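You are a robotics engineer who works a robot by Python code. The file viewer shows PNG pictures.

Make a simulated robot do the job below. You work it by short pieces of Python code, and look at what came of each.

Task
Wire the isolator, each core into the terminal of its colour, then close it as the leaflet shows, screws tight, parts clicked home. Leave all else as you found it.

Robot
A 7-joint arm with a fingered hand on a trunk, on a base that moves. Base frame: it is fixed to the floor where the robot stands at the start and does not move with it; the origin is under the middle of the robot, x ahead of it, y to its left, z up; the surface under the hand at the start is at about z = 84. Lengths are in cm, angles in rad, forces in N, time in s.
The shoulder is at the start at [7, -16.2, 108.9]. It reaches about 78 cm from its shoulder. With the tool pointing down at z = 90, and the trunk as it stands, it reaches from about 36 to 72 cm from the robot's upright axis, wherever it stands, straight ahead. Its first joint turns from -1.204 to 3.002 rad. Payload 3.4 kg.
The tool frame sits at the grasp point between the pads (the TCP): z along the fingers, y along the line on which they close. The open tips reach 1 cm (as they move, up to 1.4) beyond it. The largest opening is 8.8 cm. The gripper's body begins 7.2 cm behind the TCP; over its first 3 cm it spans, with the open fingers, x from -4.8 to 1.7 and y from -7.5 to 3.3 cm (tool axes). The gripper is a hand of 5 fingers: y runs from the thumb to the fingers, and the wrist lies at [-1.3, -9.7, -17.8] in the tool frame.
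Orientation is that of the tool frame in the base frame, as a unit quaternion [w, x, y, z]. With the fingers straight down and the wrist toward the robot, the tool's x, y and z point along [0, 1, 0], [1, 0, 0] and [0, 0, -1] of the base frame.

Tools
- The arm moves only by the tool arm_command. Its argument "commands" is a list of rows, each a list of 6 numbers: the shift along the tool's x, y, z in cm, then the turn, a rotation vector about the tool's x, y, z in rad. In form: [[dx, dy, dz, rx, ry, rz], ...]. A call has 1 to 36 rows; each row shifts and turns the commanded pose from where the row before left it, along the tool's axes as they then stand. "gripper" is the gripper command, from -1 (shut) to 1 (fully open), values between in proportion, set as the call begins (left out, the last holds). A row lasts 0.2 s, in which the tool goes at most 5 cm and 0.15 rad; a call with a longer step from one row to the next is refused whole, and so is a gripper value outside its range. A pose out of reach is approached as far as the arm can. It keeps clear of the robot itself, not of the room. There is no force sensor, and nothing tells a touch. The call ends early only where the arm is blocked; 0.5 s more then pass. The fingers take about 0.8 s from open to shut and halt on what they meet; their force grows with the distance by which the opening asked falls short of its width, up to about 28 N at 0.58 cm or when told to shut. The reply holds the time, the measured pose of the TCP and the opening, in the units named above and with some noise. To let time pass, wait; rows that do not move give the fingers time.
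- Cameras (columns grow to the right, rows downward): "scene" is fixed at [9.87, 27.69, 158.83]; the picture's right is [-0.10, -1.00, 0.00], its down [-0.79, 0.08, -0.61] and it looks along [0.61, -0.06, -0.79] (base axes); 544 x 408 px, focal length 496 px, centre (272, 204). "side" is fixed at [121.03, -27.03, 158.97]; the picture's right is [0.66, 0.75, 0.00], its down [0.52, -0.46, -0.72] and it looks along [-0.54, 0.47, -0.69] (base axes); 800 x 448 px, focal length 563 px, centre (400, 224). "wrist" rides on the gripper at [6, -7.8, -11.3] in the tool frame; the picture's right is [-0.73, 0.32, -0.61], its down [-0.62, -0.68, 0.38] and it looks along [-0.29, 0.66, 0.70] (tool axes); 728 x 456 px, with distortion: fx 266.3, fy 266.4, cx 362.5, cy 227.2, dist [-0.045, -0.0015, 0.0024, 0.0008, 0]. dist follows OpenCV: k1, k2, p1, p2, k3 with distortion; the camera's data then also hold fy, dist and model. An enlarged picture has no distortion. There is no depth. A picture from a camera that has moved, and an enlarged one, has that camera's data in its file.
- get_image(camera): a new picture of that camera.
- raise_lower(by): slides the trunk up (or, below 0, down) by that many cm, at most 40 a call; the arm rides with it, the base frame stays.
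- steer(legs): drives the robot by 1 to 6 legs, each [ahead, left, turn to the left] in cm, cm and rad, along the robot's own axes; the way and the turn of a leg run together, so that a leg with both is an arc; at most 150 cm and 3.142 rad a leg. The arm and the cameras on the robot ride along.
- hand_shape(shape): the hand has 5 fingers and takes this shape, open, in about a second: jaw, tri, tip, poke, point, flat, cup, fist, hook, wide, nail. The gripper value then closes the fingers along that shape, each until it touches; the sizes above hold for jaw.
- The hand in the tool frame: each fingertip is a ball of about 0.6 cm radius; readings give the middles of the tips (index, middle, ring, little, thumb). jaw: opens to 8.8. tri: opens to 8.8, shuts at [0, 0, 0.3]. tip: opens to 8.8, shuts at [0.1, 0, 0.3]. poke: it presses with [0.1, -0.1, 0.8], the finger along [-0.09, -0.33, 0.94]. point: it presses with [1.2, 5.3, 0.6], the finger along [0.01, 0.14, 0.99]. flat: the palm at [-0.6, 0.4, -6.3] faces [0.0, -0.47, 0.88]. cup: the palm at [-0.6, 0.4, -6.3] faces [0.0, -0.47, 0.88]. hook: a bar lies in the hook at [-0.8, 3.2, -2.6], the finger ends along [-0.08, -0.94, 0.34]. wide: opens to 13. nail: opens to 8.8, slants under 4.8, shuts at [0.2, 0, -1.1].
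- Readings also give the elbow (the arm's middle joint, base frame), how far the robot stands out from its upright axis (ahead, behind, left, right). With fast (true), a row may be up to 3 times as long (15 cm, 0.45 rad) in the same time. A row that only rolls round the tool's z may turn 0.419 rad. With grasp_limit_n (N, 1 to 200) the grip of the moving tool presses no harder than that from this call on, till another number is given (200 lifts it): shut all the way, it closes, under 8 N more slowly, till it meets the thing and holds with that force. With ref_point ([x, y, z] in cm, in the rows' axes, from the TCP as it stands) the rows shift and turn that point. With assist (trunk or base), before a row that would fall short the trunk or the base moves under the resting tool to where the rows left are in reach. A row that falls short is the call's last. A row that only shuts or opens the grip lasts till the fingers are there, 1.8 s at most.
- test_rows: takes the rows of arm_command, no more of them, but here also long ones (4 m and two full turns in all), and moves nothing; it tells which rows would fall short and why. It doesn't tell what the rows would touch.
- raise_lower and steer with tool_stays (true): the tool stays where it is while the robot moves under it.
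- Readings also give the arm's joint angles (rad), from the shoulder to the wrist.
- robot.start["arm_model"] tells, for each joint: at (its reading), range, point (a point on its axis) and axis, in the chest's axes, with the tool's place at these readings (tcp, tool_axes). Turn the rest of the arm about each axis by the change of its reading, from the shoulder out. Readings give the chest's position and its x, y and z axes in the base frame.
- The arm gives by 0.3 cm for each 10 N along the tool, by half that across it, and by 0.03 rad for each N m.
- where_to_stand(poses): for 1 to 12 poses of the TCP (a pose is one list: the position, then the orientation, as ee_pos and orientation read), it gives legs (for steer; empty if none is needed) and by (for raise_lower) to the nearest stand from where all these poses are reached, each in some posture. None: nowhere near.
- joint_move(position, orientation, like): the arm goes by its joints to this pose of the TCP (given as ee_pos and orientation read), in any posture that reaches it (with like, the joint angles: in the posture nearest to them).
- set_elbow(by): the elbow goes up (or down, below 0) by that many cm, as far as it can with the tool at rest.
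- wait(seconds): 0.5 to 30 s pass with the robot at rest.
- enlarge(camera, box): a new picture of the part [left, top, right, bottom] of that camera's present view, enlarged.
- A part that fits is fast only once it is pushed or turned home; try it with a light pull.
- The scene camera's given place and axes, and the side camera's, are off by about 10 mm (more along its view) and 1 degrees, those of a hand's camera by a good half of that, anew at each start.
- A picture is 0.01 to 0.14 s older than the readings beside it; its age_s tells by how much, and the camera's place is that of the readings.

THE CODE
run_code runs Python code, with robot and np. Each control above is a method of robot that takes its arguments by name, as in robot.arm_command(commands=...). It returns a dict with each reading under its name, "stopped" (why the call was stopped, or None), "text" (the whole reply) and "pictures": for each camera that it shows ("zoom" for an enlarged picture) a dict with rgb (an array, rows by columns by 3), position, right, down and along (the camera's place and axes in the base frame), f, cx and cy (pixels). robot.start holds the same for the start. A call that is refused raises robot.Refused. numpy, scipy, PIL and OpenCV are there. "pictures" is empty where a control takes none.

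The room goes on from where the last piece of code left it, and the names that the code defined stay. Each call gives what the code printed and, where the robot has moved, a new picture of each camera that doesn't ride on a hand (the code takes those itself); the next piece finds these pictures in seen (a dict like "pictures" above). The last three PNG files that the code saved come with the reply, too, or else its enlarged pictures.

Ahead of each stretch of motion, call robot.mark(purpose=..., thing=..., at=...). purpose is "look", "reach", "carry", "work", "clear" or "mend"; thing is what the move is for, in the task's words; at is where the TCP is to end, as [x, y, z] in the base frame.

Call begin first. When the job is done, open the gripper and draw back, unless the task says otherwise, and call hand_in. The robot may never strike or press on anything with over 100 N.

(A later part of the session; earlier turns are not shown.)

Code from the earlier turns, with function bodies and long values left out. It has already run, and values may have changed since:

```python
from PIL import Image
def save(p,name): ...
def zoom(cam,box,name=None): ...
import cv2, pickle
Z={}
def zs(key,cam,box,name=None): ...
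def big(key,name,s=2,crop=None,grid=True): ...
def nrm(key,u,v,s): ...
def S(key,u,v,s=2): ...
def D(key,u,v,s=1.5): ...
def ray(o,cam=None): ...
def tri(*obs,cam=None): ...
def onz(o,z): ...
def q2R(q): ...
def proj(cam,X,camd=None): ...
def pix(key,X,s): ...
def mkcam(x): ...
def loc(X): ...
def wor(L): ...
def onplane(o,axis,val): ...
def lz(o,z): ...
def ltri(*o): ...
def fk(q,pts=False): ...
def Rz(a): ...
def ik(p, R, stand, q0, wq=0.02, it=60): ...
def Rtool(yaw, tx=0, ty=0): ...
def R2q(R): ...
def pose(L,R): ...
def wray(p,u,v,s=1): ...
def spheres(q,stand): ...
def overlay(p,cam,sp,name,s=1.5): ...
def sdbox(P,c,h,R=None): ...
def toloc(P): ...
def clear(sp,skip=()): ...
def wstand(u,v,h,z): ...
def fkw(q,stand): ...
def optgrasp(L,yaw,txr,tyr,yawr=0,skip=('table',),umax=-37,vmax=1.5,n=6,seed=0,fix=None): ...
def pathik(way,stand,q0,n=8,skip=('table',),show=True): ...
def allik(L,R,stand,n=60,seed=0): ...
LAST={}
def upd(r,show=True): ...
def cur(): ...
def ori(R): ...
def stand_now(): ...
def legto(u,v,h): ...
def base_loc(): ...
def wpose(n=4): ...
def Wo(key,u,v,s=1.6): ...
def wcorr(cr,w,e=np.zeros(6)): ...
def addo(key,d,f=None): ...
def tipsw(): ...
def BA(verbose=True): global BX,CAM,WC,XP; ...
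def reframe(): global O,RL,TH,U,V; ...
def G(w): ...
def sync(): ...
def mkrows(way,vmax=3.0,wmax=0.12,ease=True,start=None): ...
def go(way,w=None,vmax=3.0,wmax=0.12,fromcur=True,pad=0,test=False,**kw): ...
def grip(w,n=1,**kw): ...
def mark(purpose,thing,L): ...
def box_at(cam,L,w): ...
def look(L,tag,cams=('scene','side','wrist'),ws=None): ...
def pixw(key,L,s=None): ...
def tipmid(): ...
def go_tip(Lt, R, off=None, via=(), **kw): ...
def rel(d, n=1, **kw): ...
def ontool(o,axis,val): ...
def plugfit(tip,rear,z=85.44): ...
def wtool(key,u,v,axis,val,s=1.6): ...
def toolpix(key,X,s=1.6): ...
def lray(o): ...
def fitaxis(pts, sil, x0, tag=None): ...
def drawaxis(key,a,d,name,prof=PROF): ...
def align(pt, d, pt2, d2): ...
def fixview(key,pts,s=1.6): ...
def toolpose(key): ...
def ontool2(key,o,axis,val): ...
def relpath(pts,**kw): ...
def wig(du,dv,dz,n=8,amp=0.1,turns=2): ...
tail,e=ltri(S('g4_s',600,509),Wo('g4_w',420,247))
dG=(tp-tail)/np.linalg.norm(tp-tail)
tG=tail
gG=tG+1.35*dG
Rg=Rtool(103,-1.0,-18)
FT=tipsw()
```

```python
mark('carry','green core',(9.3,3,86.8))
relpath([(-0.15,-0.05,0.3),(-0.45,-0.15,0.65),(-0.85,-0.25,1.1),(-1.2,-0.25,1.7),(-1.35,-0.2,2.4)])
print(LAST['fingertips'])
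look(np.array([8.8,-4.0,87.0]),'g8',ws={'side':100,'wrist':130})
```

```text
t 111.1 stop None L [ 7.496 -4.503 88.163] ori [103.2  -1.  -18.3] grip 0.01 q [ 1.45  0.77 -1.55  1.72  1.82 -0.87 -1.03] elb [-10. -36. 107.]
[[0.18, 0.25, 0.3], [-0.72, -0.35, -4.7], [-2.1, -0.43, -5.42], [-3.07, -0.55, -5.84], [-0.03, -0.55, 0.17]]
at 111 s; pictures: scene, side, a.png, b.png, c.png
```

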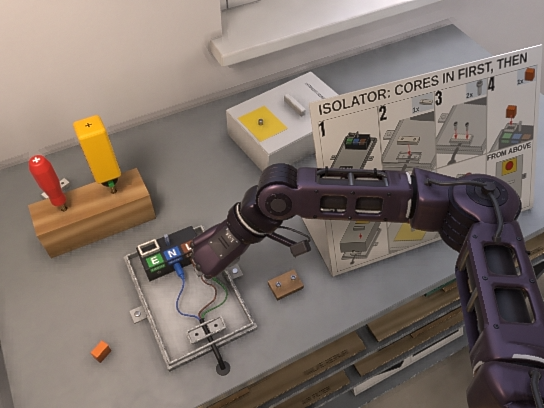

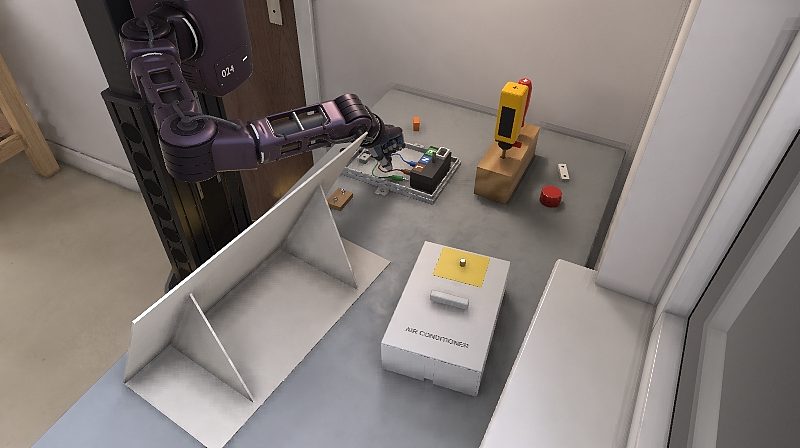

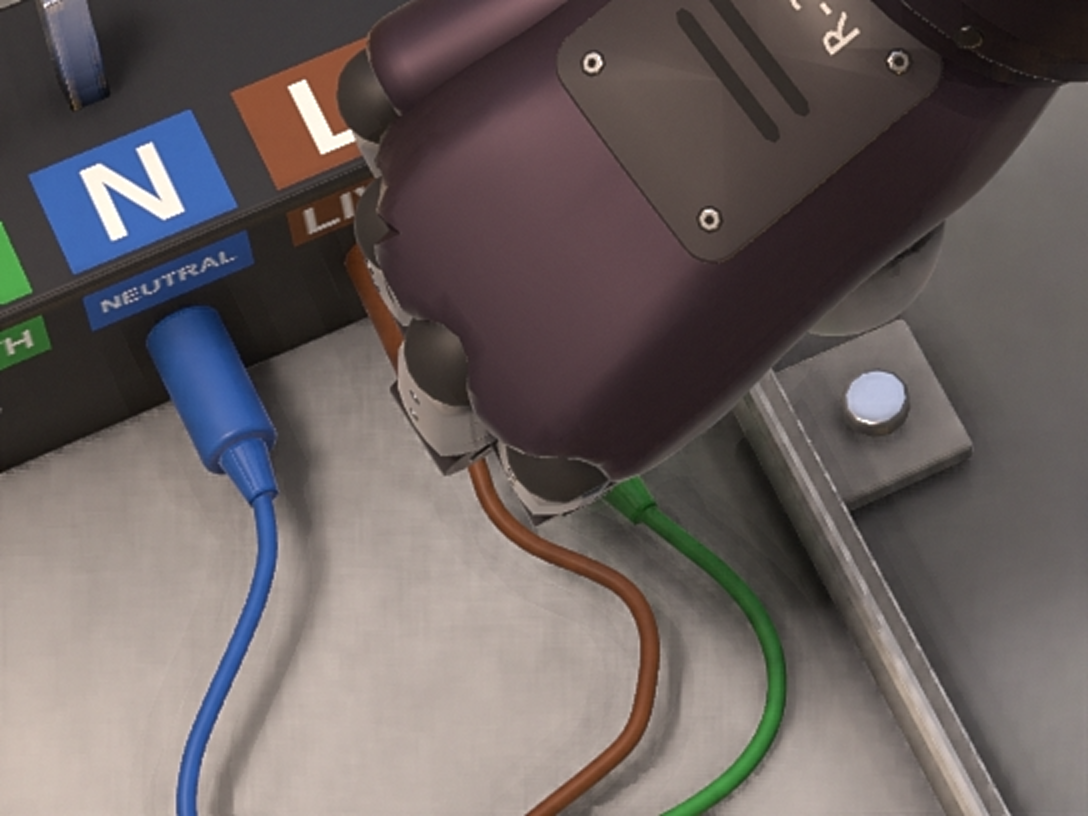

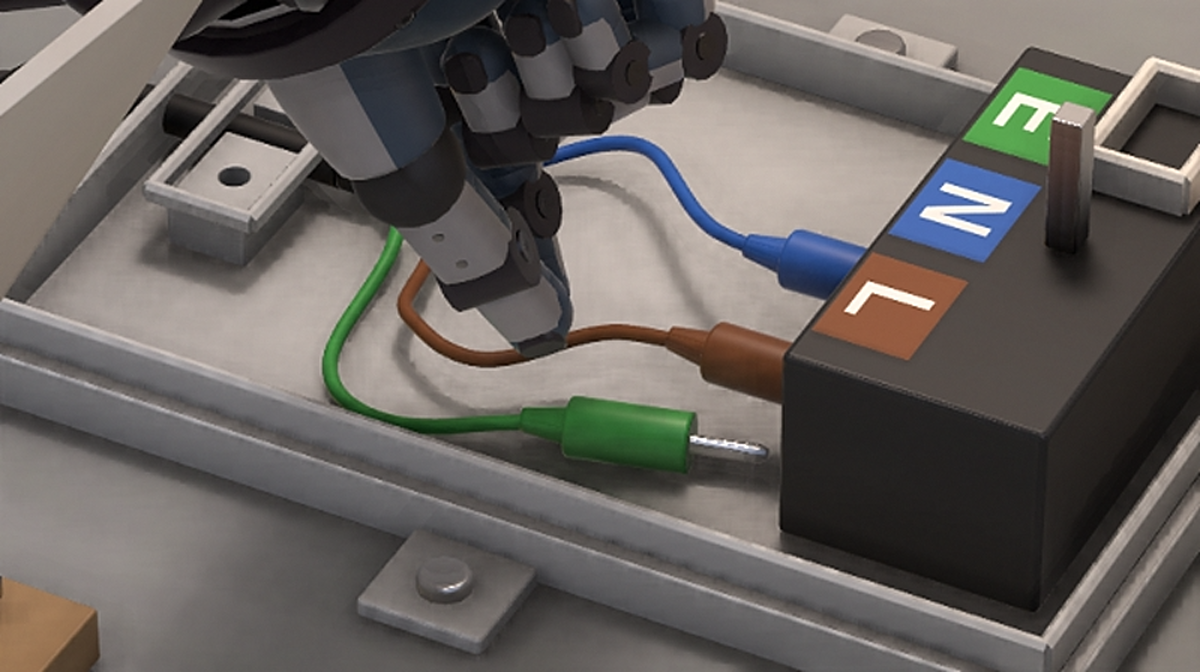

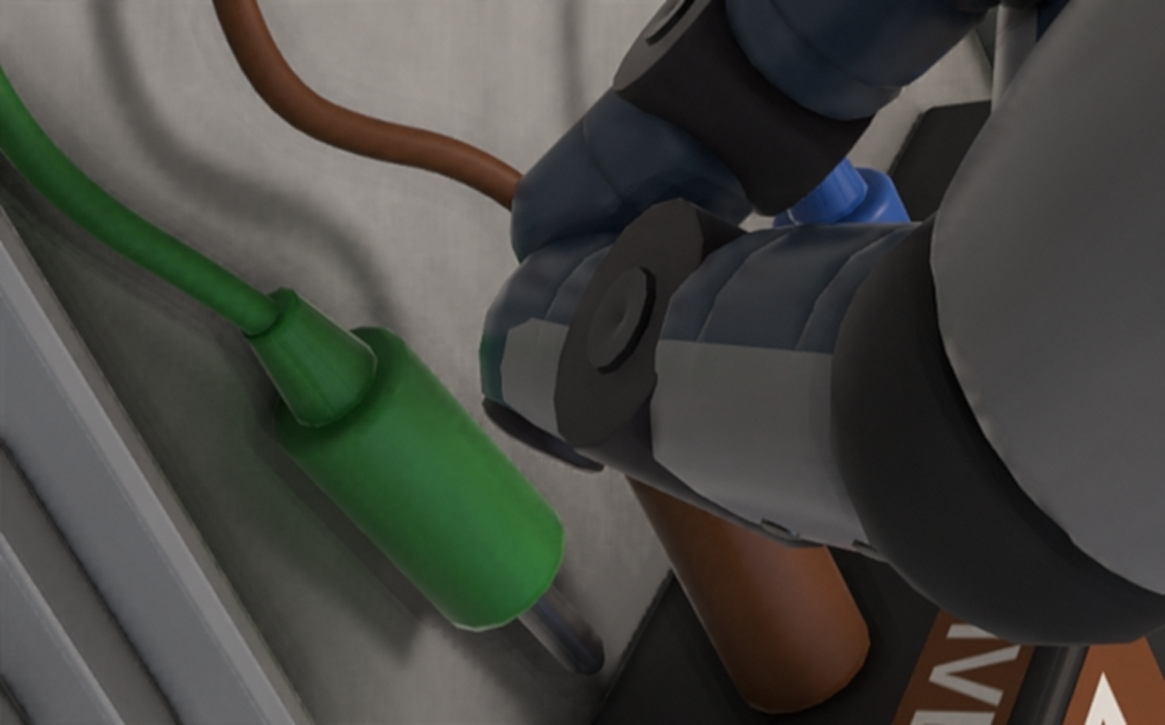

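```python
print(list(Z.keys()))
tail,e=ltri(D('g8_d',523,421),S('g8_s',645,511),Wo('g8_w',264,313));print(tail,e)
tp,e=ltri(D('g8_d',768,451),Wo('g8_w',592,664));print(tp,e,np.linalg.norm(tp-tail))
dG=(tp-tail)/np.linalg.norm(tp-tail);print('yaw',np.degrees(np.arctan2(dG[1],dG[0])))
print('g7 tail',ltri(S('g7_s',645,500),Wo('g7_w',335,232)),lz(D('g7_d',772,405),85.44))
print('brown tail',ltri(D('g8_d',670,339),D('g8_d',670,339)) if 0 else onplane(D('g8_d',670,339),1,-3.0))
```

```text
['s_block', 's_clamp', 'd_base', 's_screws', 's_cover', 'd_cover', 's_fuse', 'd_knob', 'd_drv', 's_drv', 'd_hand', 's_hand', 'd_all', 's_plugs', 's_front', 'd_far', 's_sill', 'd_robot', 's_under', 'leaf', 'w1', 'w1b', 'd_hand2', 'w2', 'w2b', 'w2c', 'w2d', 'b0_s', 'b0_d', 'b0_w', 'w3a', 'w3b', 'b1_d', 'b1_w', 'b2_d', 'b2_w', 'b3_s', 'b3_d', 'b3_w', 'b4_s', 'b4_d', 'b4_w', 'b5_d', 'b5_w', 'b6_d', 'b6_w', 'b7_d', 'b7_w', 'b8_s', 'b8_d', 'b8_w', 'b9_s', 'b9_d', 'b9_w', 'b10_s', 'b10_d', 'b10_w', 'b11_s', 'b11_d', 'b11_w', 'x', 'y', 'b12_s', 'b12_d', 'b12_w', 'b13_s', 'b13_d', 'b13_w', 'b14_s', 'b14_d', 'b14_w', 'b15_s', 'b15_d', 'b15_w', 'b16_s', 'b16_d', 'b16_w', 'b17_s', 'b17_d', 'b17_w', 'b18_s', 'b18_d', 'b18_w', 'b19_s', 'b19_d', 'b19_w', 'b20_s', 'b20_d', 'b20_w', 'b21_s', 'b21_d', 'b21_w', 'b22_s', 'b22_d', 'b22_w', 'b23_s', 'b23_d', 'b23_w', 'b24_s', 'b24_d', 'b24_w', 'b25_s', 'b25_d', 'b25_w', 'b26_s', 'b26_d', 'b26_w', 'b27_s', 'b27_d', 'b27_w', 'b28_s', 'b28_w', 'n0_s', 'n0_d', 'n0_w', 'n1_s', 'n1_d', 'n1_w', 'n2_d', 'n2_w', 'n3_s', 'n3_d', 'n3_w', 'n4_s', 'n4_d', 'n4_w', 'n5_s', 'n5_d', 'n5_w', 'n6_s', 'n6_d', 'n6_w', 'n7_s', 'n7_d', 'n7_w', 'n8_s', 'n8_w', 'n9_s', 'n9_w', 'n10_s', 'n10_w', 'g0_s', 'g0_d', 'g0_w', 'g1_s', 'g1_d', 'g1_w', 'g2_s', 'g2_d', 'g2_w', 'g3_s', 'g3_d', 'g3_w',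 'g4_s', 'g4_d', 'g4_w', 'g5_s', 'g5_d', 'g5_w', 'g6_d', 'g6_w', 'g7_s', 'g7_d', 'g7_w', 'g8_s', 'g8_d', 'g8_w']
[ 7.543 -4.851 85.4  ] 0.014
[11.722 -3.786 85.473] 0.026 4.313169919791014
yaw 14.29707704925281
g7 tail (array([ 7.637, -4.696, 85.394]), np.float64(0.009)) [11.804 -3.508 85.44 ]
brown tail [ 9.441 -3.    86.573]
at 111 s; pictures: none, as the robot has not moved
```

```python
def mosaic(keys,name,n=2):
    ims=[cv2.resize(np.asarray(Z[k]['rgb']).astype(np.uint8),(728,456)) for k in keys]
    for im,k in zip(ims,keys): cv2.putText(im,k,(10,30),0,1,(255,255,0),2)
    while len(ims)%n: ims.append(np.zeros_like(ims[0]))
    Image.fromarray(np.vstack([np.hstack(ims[i:i+n]) for i in range(0,len(ims),n)])).save(name)
mosaic(['n1_w','n2_w','n3_w','g7_w'],'a.png')
mosaic(['b2_w','b3_w','b4_w','b5_w','b6_w','b7_w'],'b.png')
mosaic(['n1_d','n2_d','n3_d','g7_d'],'c.png')
for k in ['b2_w','b3_w','b4_w','b5_w','b6_w','b7_w','n1_w','n2_w','n3_w','g5_w','g7_w']:
    p,R=toolpose(k) if 1 else (0,0)
    print(k,loc(p),ori(R))
```

```text
b2_w [ 8.035 -0.698 85.786] [102.6  -0.1 -19.9]
b3_w [ 7.666 -1.624 88.633] [102.5  -0.2 -20. ]
b4_w [ 7.666 -1.624 88.633] [102.5  -0.2 -20. ]
b5_w [ 8.271 -2.419 87.593] [ 80.5  -2.5 -18. ]
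b6_w [ 8.159 -2.291 85.85 ] [ 80.5  -3.  -18.1]
b7_w [ 8.199 -2.276 85.841] [ 80.5  -3.  -18.1]
n1_w [ 8.588  4.036 85.815] [ 80.7  -1.8 -18.1]
n2_w [ 8.588  4.452 85.796] [ 75.   -2.3 -18. ]
n3_w [ 8.255  0.279 87.021] [ 88.5  -2.2 -18. ]
g5_w [ 8.933 -4.316 85.988] [103.3  -1.2 -18.5]
g7_w [ 8.929 -4.176 85.965] [103.3  -1.2 -18.6]
at 111 s; pictures: a.png, b.png, c.png
```

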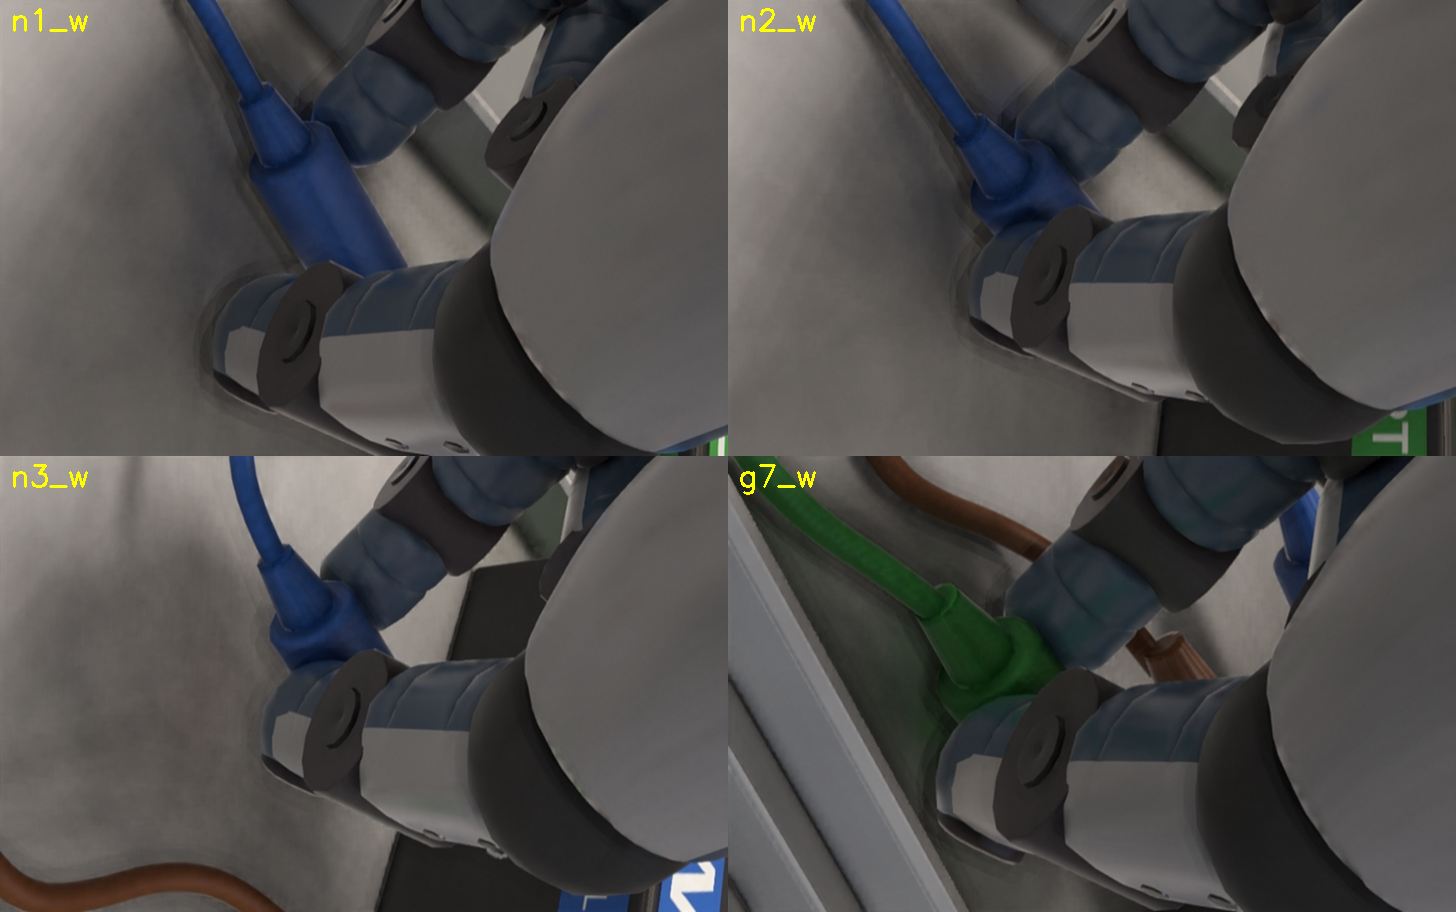

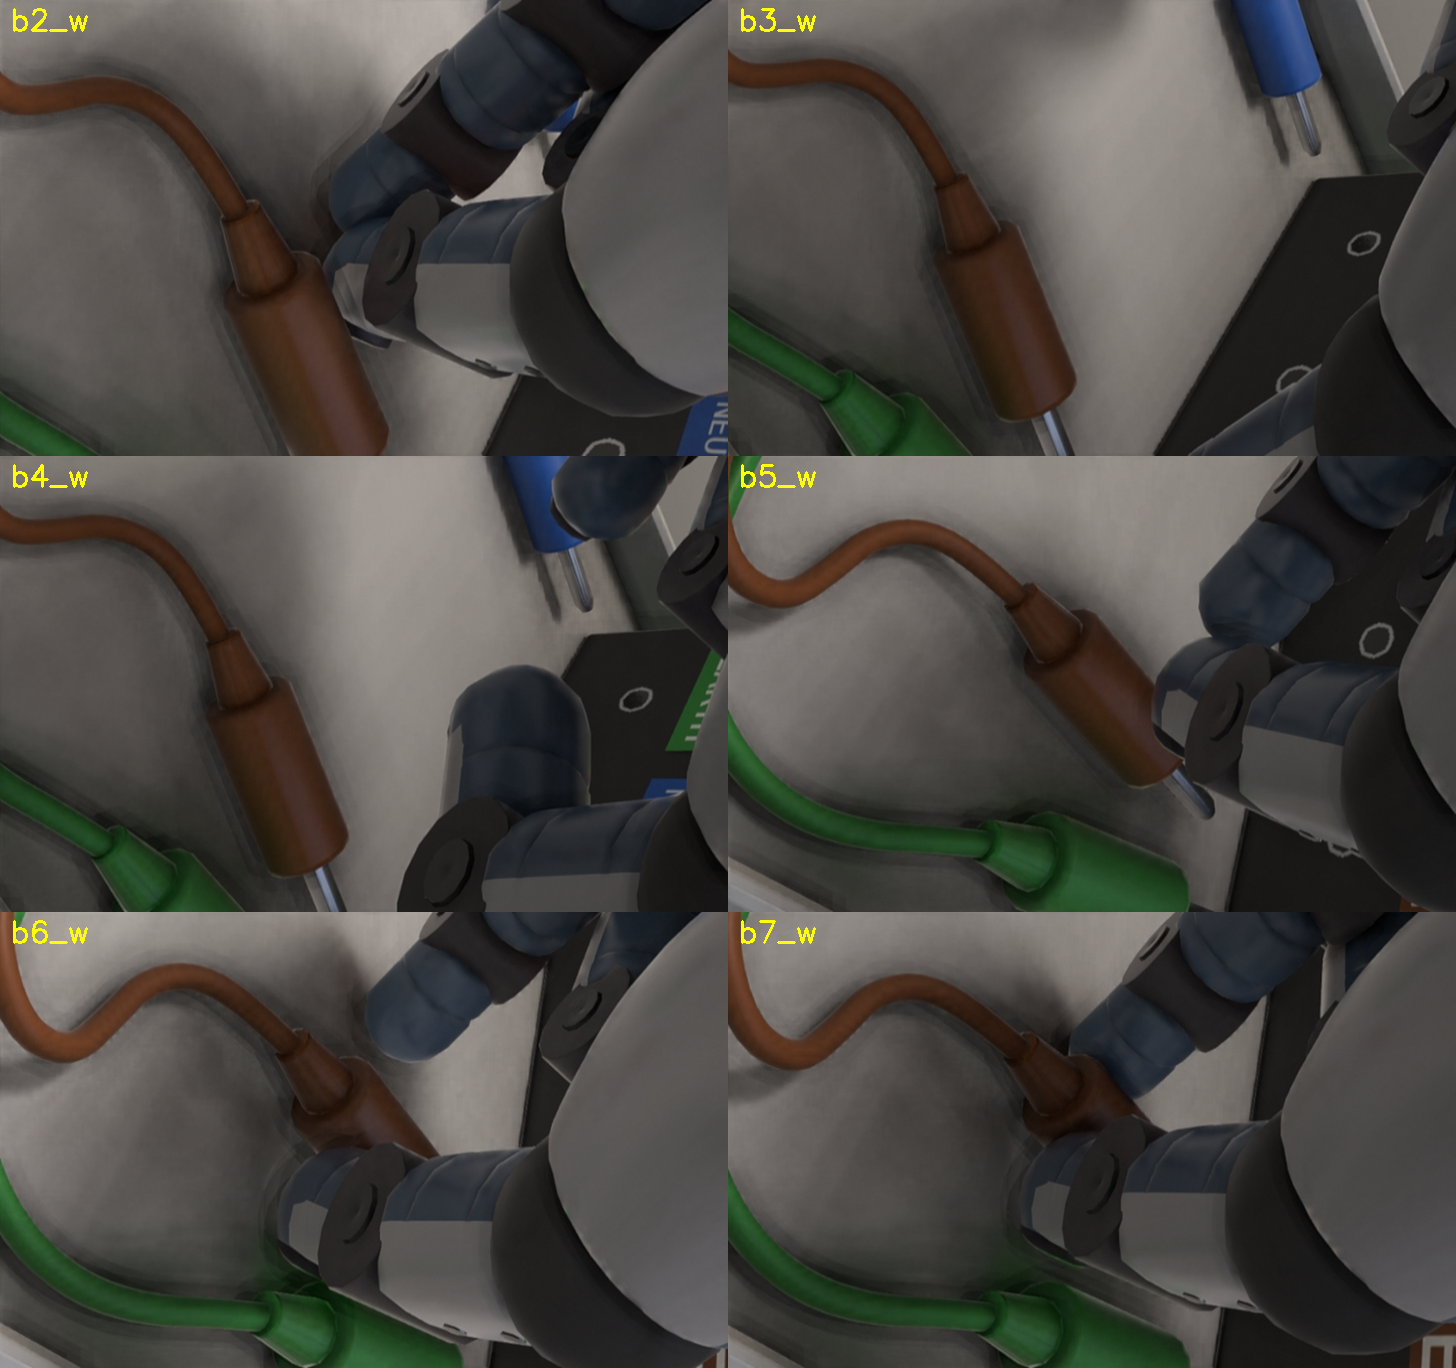

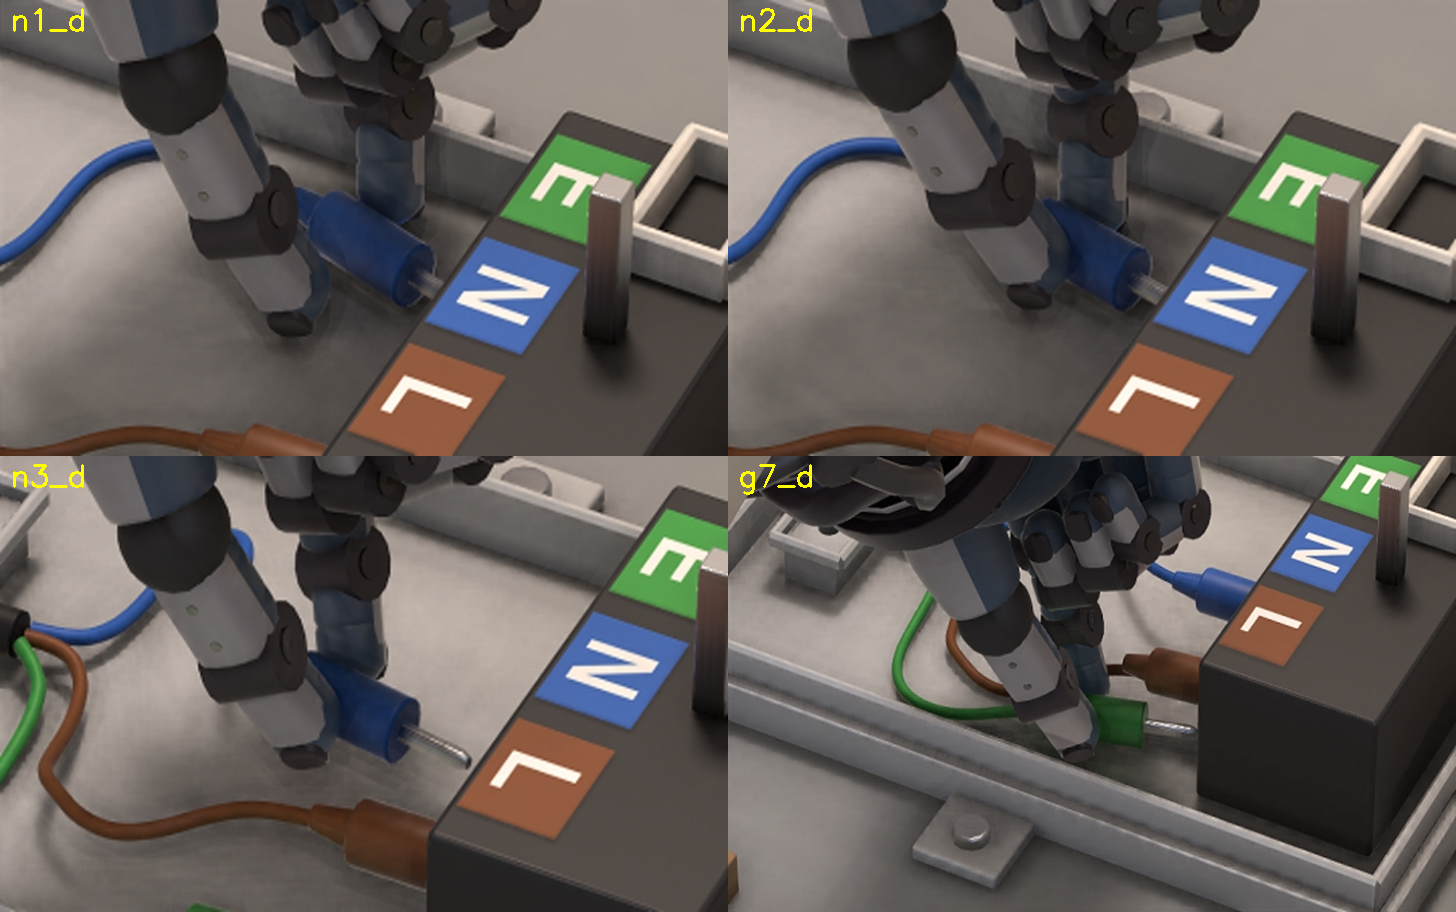

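```python
tG=tail;gG=tG+1.42*dG;print(gG)
mark('mend','green core',(gG[0],gG[1],85.8))
Rg=Rtool(104,-3.5,-19)
off=np.array([0.05,-0.04,0.3])
go_tip((gG[0]+0.06,gG[1]-0.0,85.33),Rg,off=off,via=[((8.45,-4.72,87.0),Rg,0.5),((8.85,-4.72,86.25),Rg,0.4),((8.95,-4.6,85.8),Rg,0.3)],vmax=0.25,w=1.0)
FT=tipsw();print(loc(FT[0]),loc(FT[4]),LAST['fingertips'])
look(np.array([9.2,-4.0,86.0]),'g9',cams=('side','wrist'),ws={'side':70,'wrist':120})
```

```text
[ 8.919 -4.5   85.424]
t 113.7 stop None L [ 8.942 -4.348 85.863] ori [104.2  -3.5 -19.2] grip 1.49 q [ 1.38  0.74 -1.54  1.61  1.9  -0.83 -1.19] elb [-10. -35. 105.]
  tipmid [ 9.01  -4.324 85.671] aim [ 8.979 -4.5   85.33 ]
[ 8.718 -3.372 85.709] [ 9.303 -5.276 85.632] [[0.05, 0.99, 0.21], [-0.68, -0.33, -4.04], [-2.07, -0.58, -4.71], [-3.05, -0.71, -5.23], [-0.06, -1.0, 0.2]]
at 114 s; pictures: scene, side, a.png, b.png
```

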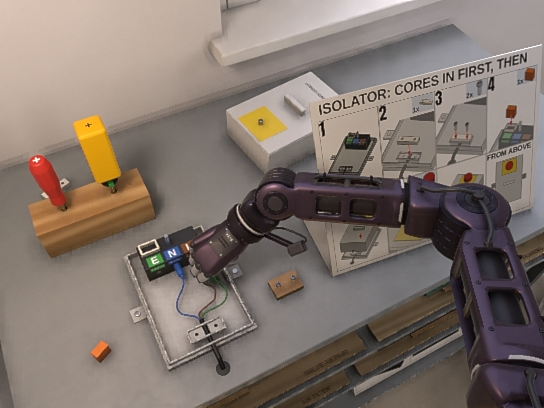

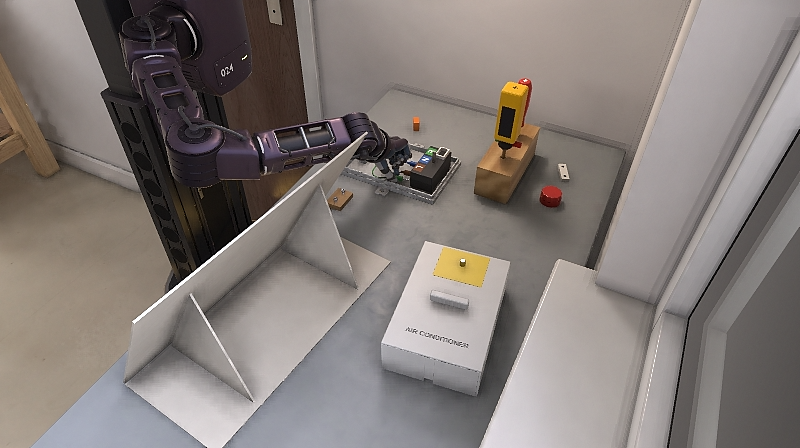

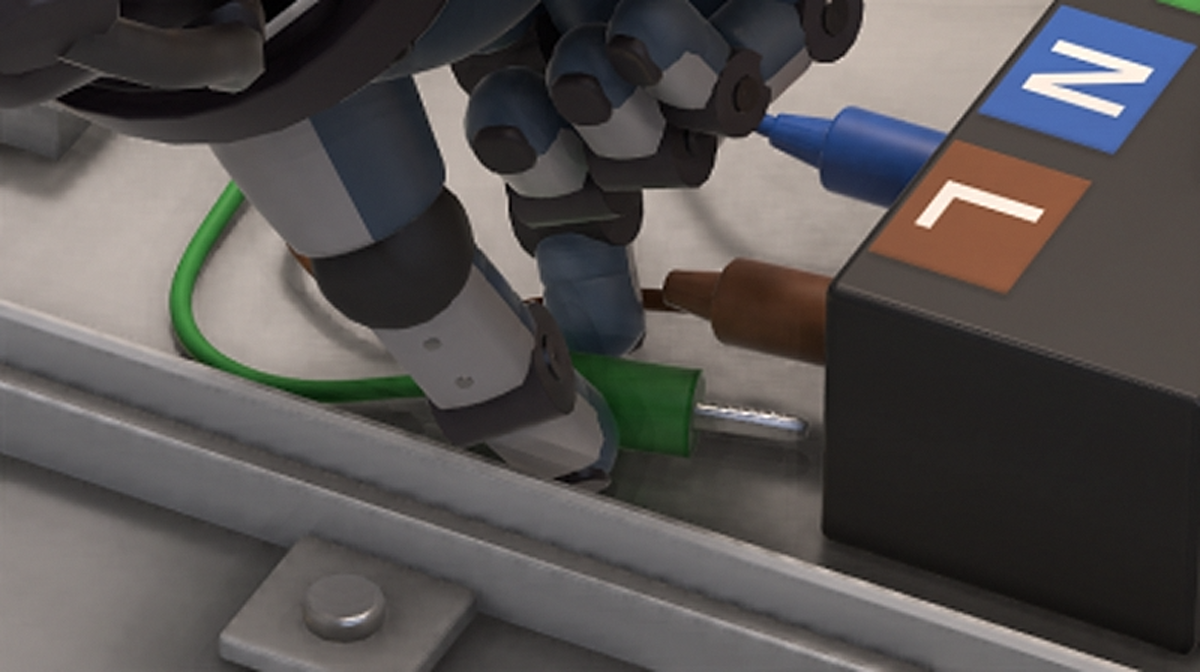

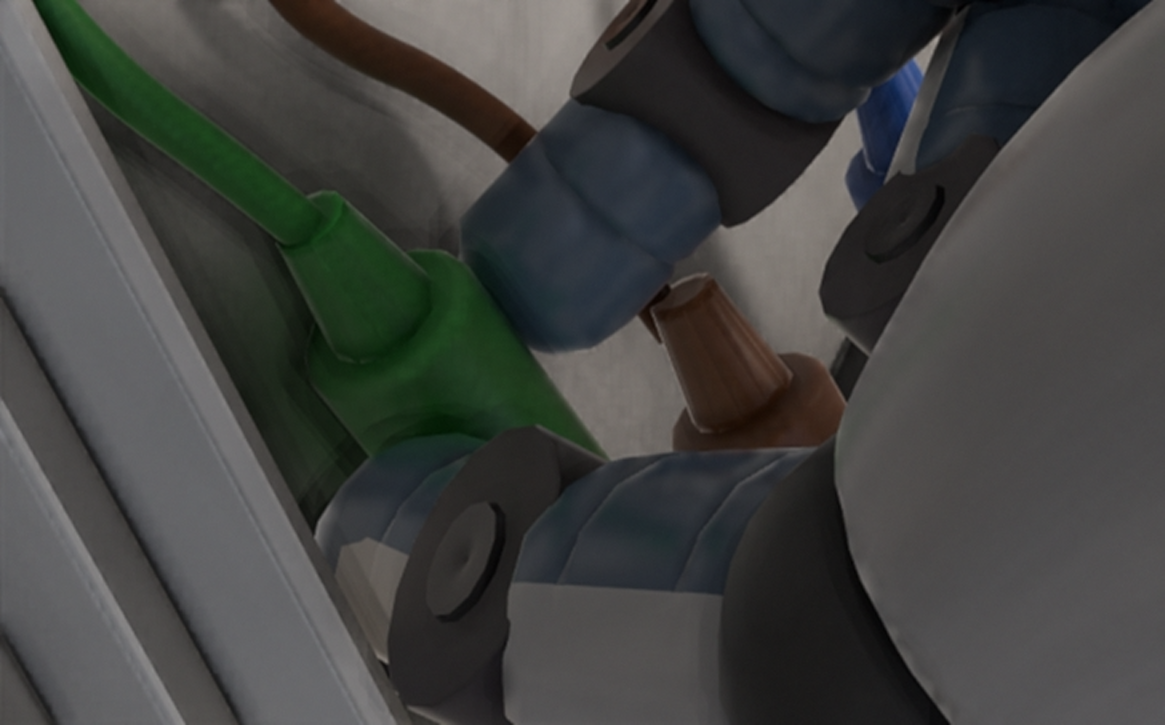

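```python
for k,th,ix in [('g5_w',(530,510),(615,232)),('g7_w',(501,467),(530,258)),('g9_w',(467,560),(551,268)),('g4_w',(596,447),(676,166)),('g1_w',(684,483),(722,297))]:
    print(k,nrm(k,*th,1.6) ,nrm(k,*ix,1.6))
print('idx',ltri(D('g9_d',596,312),Wo('g9_w',551,268)))
print('tail',ltri(S('g8_s',645,511),Wo('g9_w',305,220)), lz(D('g9_d',807,429),85.44))
print('brown tail',ltri(D('g9_d',666,290),Wo('g9_w',682,294)))
print(LAST['text'])
```

```text
g5_w [-0.016  0.235] [0.025 0.1  ]
g7_w [-0.003  0.196] [0.008 0.115]
g9_w [-0.009  0.221] [0.023 0.107]
g4_w [-0.015  0.235] [0.025 0.098]
g1_w [-0.006  0.207] [0.012 0.116]
idx (array([ 8.756, -3.538, 85.849]), np.float64(0.082))
tail (array([ 7.549, -4.853, 85.339]), np.float64(0.038)) [11.76  -3.804 85.44 ]
brown tail (array([ 9.439, -2.981, 86.153]), np.float64(0.006))
time: 113.7
ee_pos: [52.16, 32.23, 85.75]
orientation: [0.149, -0.303, 0.938, 0.081]
grip_width: 1.49
shape: tip
fingertips: [[0.05, 0.99, 0.21], [-0.68, -0.33, -4.04], [-2.07, -0.58, -4.71], [-3.05, -0.71, -5.23], [-0.06, -1.0, 0.2]]
joint angles: [1.382, 0.74, -1.538, 1.611, 1.897, -0.834, -1.194]
elbow: [45.68, -3.28, 105.22]
joints allow a turn about the tool's z of: [0.349, -2.443]
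trunk travel left (down, up): [-58.1, 35.9]
robot x, y, heading: [2.18, 14.21, 0.442]
stands out: [55.9, 26.1, 26.1, 41.6]
chest position: [2.63, 14.26, 109.66]
chest axes: [[0.9028, 0.43, 0.0003], [-0.43, 0.9028, 0.0018], [0.0005, -0.0017, 1.0]]
at 114 s; pictures: none, as the robot has not moved
```

```python
rel([0,0,-0.15])
r=grip(0,n=3,grasp_limit_n=5)
look(np.array([9.2,-4.0,86.0]),'g10',cams=('side','wrist'),ws={'side':70,'wrist':120})
```

```text
t 114.5 stop None L [ 8.909 -4.324 85.823] ori [104.3  -3.6 -19.4] grip 1.37 q [ 1.38  0.74 -1.54  1.61  1.9  -0.83 -1.2 ] elb [-11. -35. 105.]
t 115.2 stop None L [ 8.905 -4.333 85.813] ori [104.3  -3.6 -19.4] grip 1.37 q [ 1.38  0.74 -1.54  1.61  1.9  -0.83 -1.2 ] elb [-11. -35. 105.]
tips [[8.59, -3.41, 85.72], [9.14, -5.16, 85.52]] [0.12, 0.96, 0.12] [0.06, -0.87, 0.23]
at 115 s; pictures: scene, side, a.png, b.png
```

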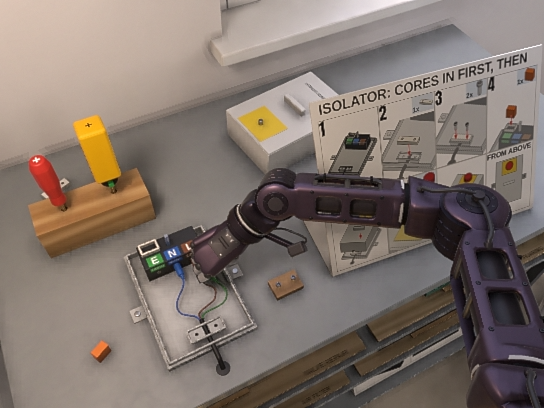

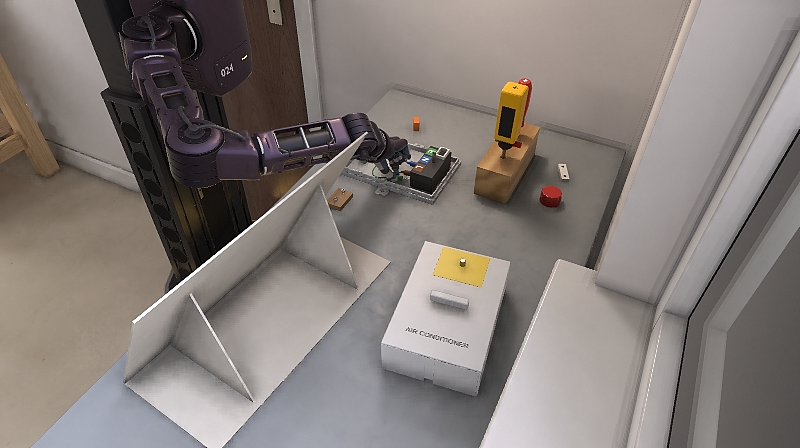

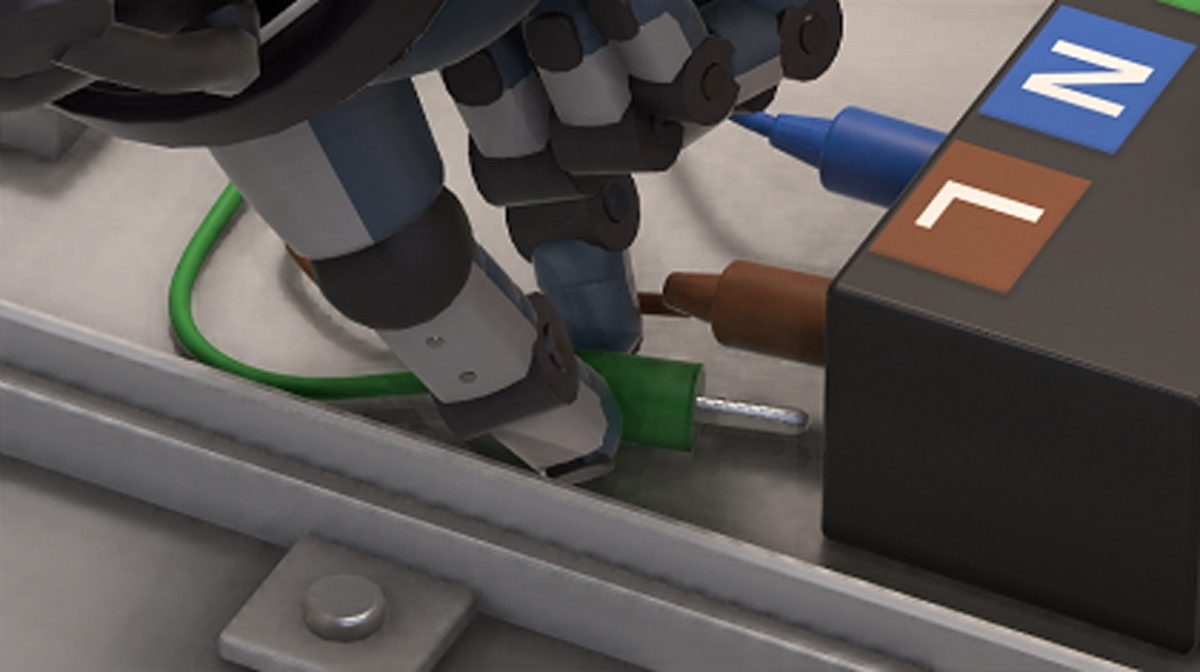

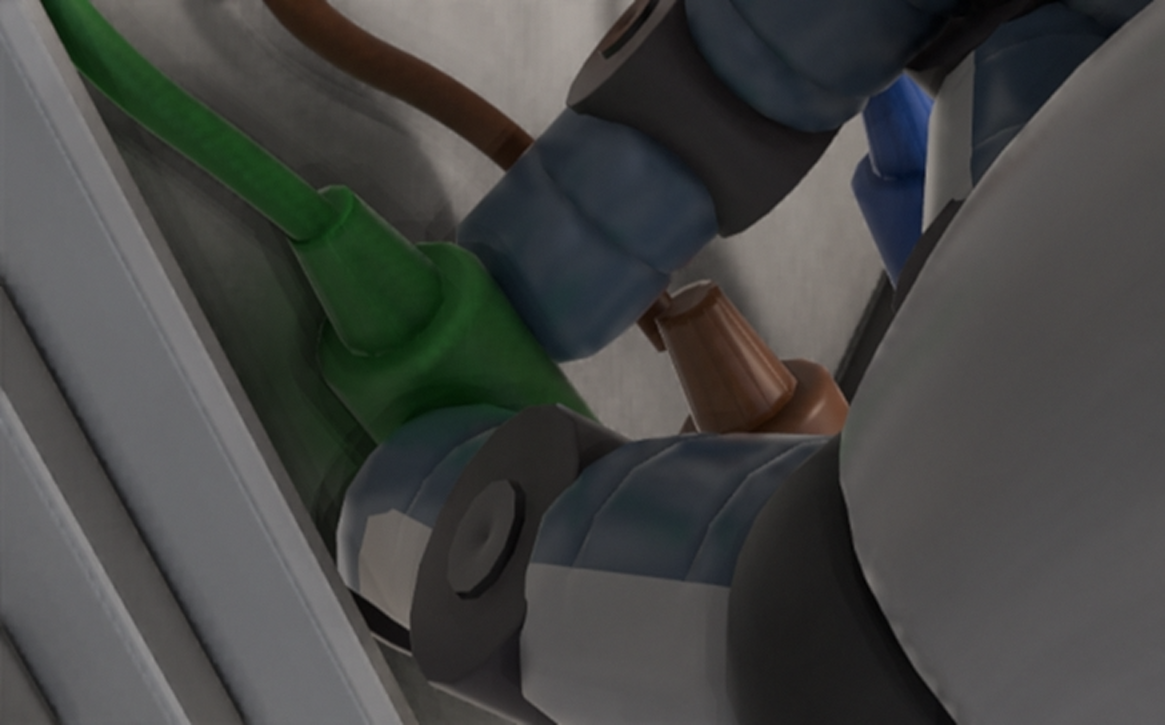

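```python
mark('carry','green core',(9.3,3,86.8))
relpath([(0,0,0.25),(0,0,0.5),(0,-0.03,0.75),(-0.15,-0.12,1.0),(-0.4,-0.22,1.3),(-0.7,-0.27,1.7)])
print(LAST['fingertips'])
look(np.array([8.8,-4.0,86.6]),'g11',cams=('side','wrist'),ws={'side':80,'wrist':120})
```

```text
t 116.9 stop None L [ 8.383 -4.844 87.053] ori [104.2  -3.4 -19. ] grip 0.0 q [ 1.4   0.77 -1.53  1.66  1.89 -0.85 -1.15] elb [-11. -36. 106.]
[[0.05, 0.82, 0.4], [-0.74, -0.35, -3.97], [-2.14, -0.64, -4.61], [-3.11, -0.68, -5.23], [-0.06, -0.59, 0.31]]
at 117 s; pictures: scene, side, a.png, b.png
```

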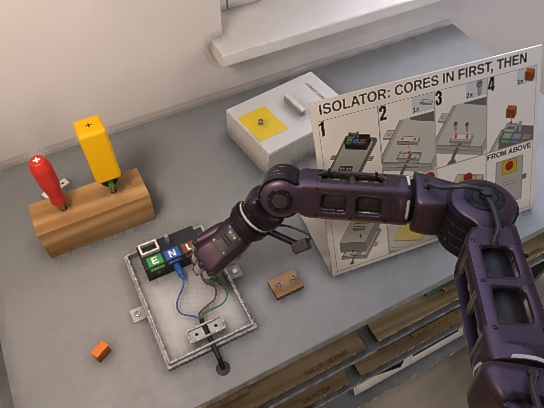

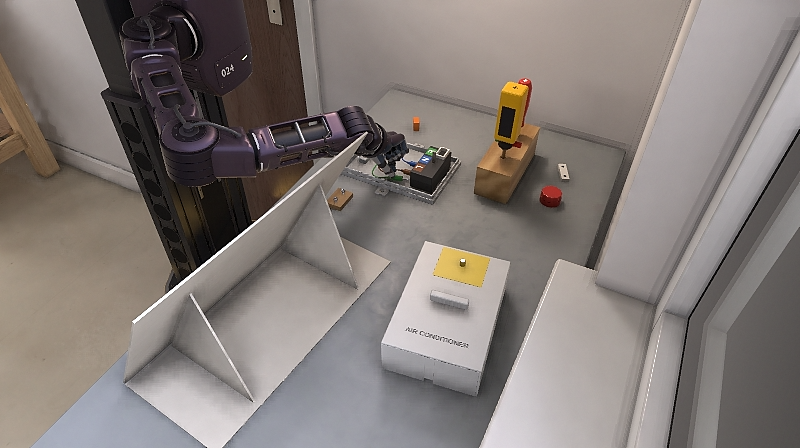

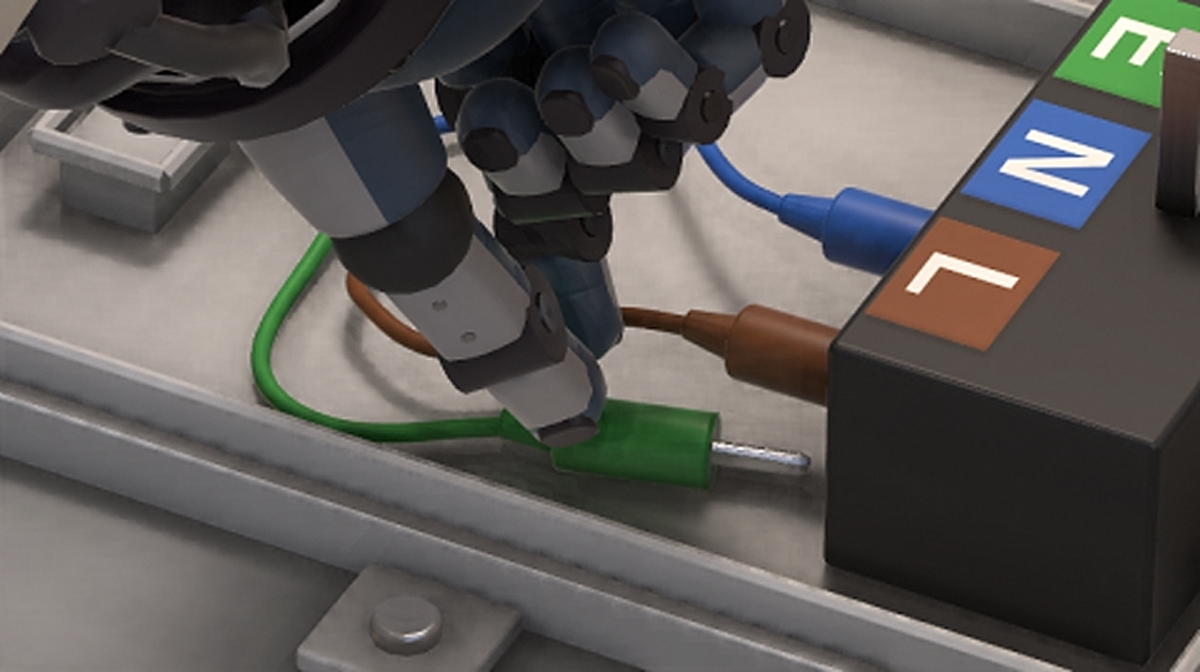

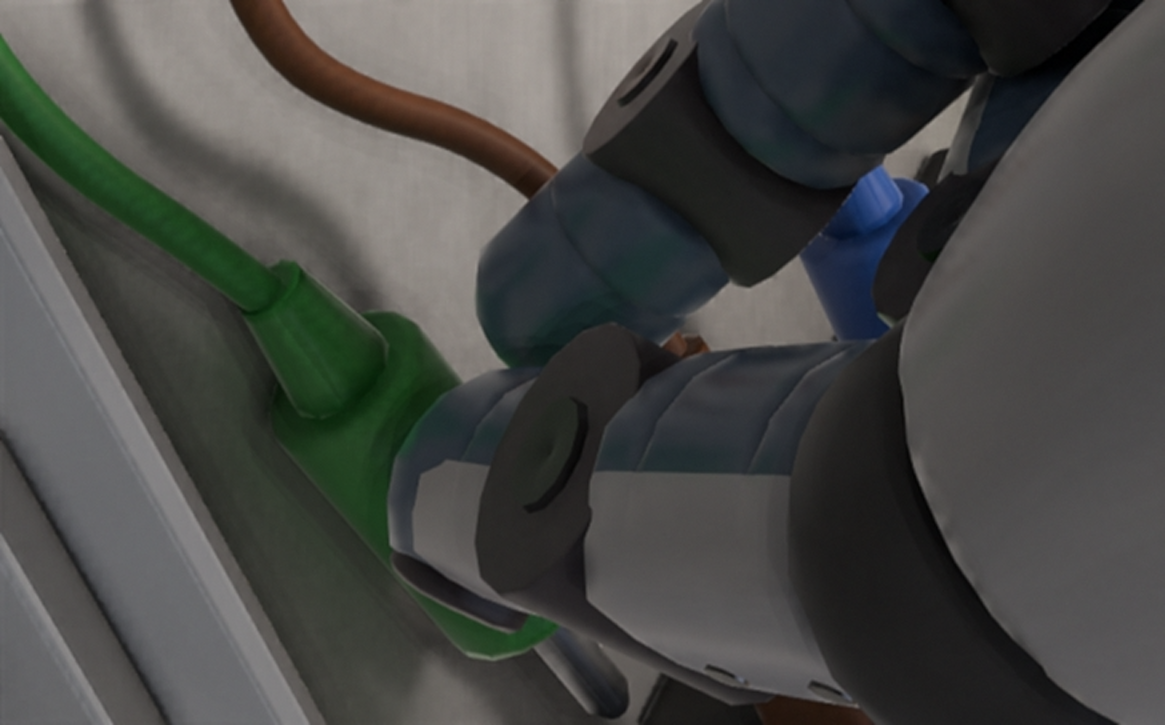

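```python
def curve3(obsA,obsB,n=30):
    # obsA: list of observations; obsB: (fun, pixel polyline)
    f,P=obsB;P=np.array(P,float);Q=np.vstack([np.linspace(P[i],P[i+1],n) for i in range(len(P)-1)])
    out=[]
    for a in obsA:
        c,e=lray(a);best=None
        for q in Q:
            c2,e2=lray(f(*q));nn=np.cross(e,e2);d=abs((c2-c)@nn)/np.linalg.norm(nn)
            if best is None or d<best[0]: best=(d,q)
        out.append(ltri(a,f(*best[1])));print(out[-1])
    return out
_=curve3([D('g8_d',*p) for p in [(640,332),(610,331),(575,340),(520,357),(480,358),(440,343),(408,315)]],(lambda u,v:Wo('g8_w',u,v),[(600,260),(520,190),(480,168),(430,150),(370,137),(320,118),(280,90),(250,50),(233,0)]))
tail,e=ltri(D('g11_d',503,424),Wo('g11_w',266,287));print(tail,e)
tp,e=ltri(D('g11_d',810,462),Wo('g11_w',612,708));print(tp,e,np.linalg.norm(tp-tail))
dG=(tp-tail)/np.linalg.norm(tp-tail);print('yaw',np.degrees(np.arctan2(dG[1],dG[0])))
print(tipmid())
```

```text
(array([ 8.672, -2.627, 86.187]), np.float64(0.001))
(array([ 8.201, -2.851, 86.198]), np.float64(0.0))
(array([ 7.636, -3.085, 85.96 ]), np.float64(0.0))
(array([ 6.882, -3.714, 85.753]), np.float64(0.0))
(array([ 6.316, -4.131, 85.82 ]), np.float64(0.0))
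(array([ 5.888, -4.781, 86.453]), np.float64(0.0))
(array([ 5.75 , -5.641, 87.612]), np.float64(0.002))
[ 7.49  -4.8   85.371] 0.014
[11.677 -3.702 85.407] 0.054 4.328576907420344
yaw 14.704345703079946
[ 8.467 -4.684 86.726]
at 117 s; pictures: none, as the robot has not moved
```

```python
def common(k,f=2200,W=700,H=600,c=(0.0,0.16)):
    p=Z[k];im=np.asarray(p['rgb']).astype(np.uint8)
    xs=(np.arange(W)-W/2)/f+c[0];ys=(np.arange(H)-H/2)/f+c[1]
    X,Y=np.meshgrid(xs,ys)
    o=cv2.remap(im,(X*p['f']+p['cx']).astype(np.float32),(Y*p['f']+p['cy']).astype(np.float32),cv2.INTER_CUBIC)
    o=np.clip(o.astype(float)*1.5,0,255).astype(np.uint8)
    cv2.putText(o,k,(10,30),0,1,(255,255,0),2)
    for x in range(0,W,100): cv2.line(o,(x,0),(x,H),(255,255,255),1)
    for y in range(0,H,100): cv2.line(o,(0,y),(W,y),(255,255,255),1)
    return o
ks=['n2_w','n3_w','b7_w','g10_w','g7_w','g9_w']
ims=[common(k) for k in ks]
Image.fromarray(np.vstack([np.hstack(ims[:2]),np.hstack(ims[2:4]),np.hstack(ims[4:])])).save('a.png')
```

```text
at 117 s; pictures: a.png
```

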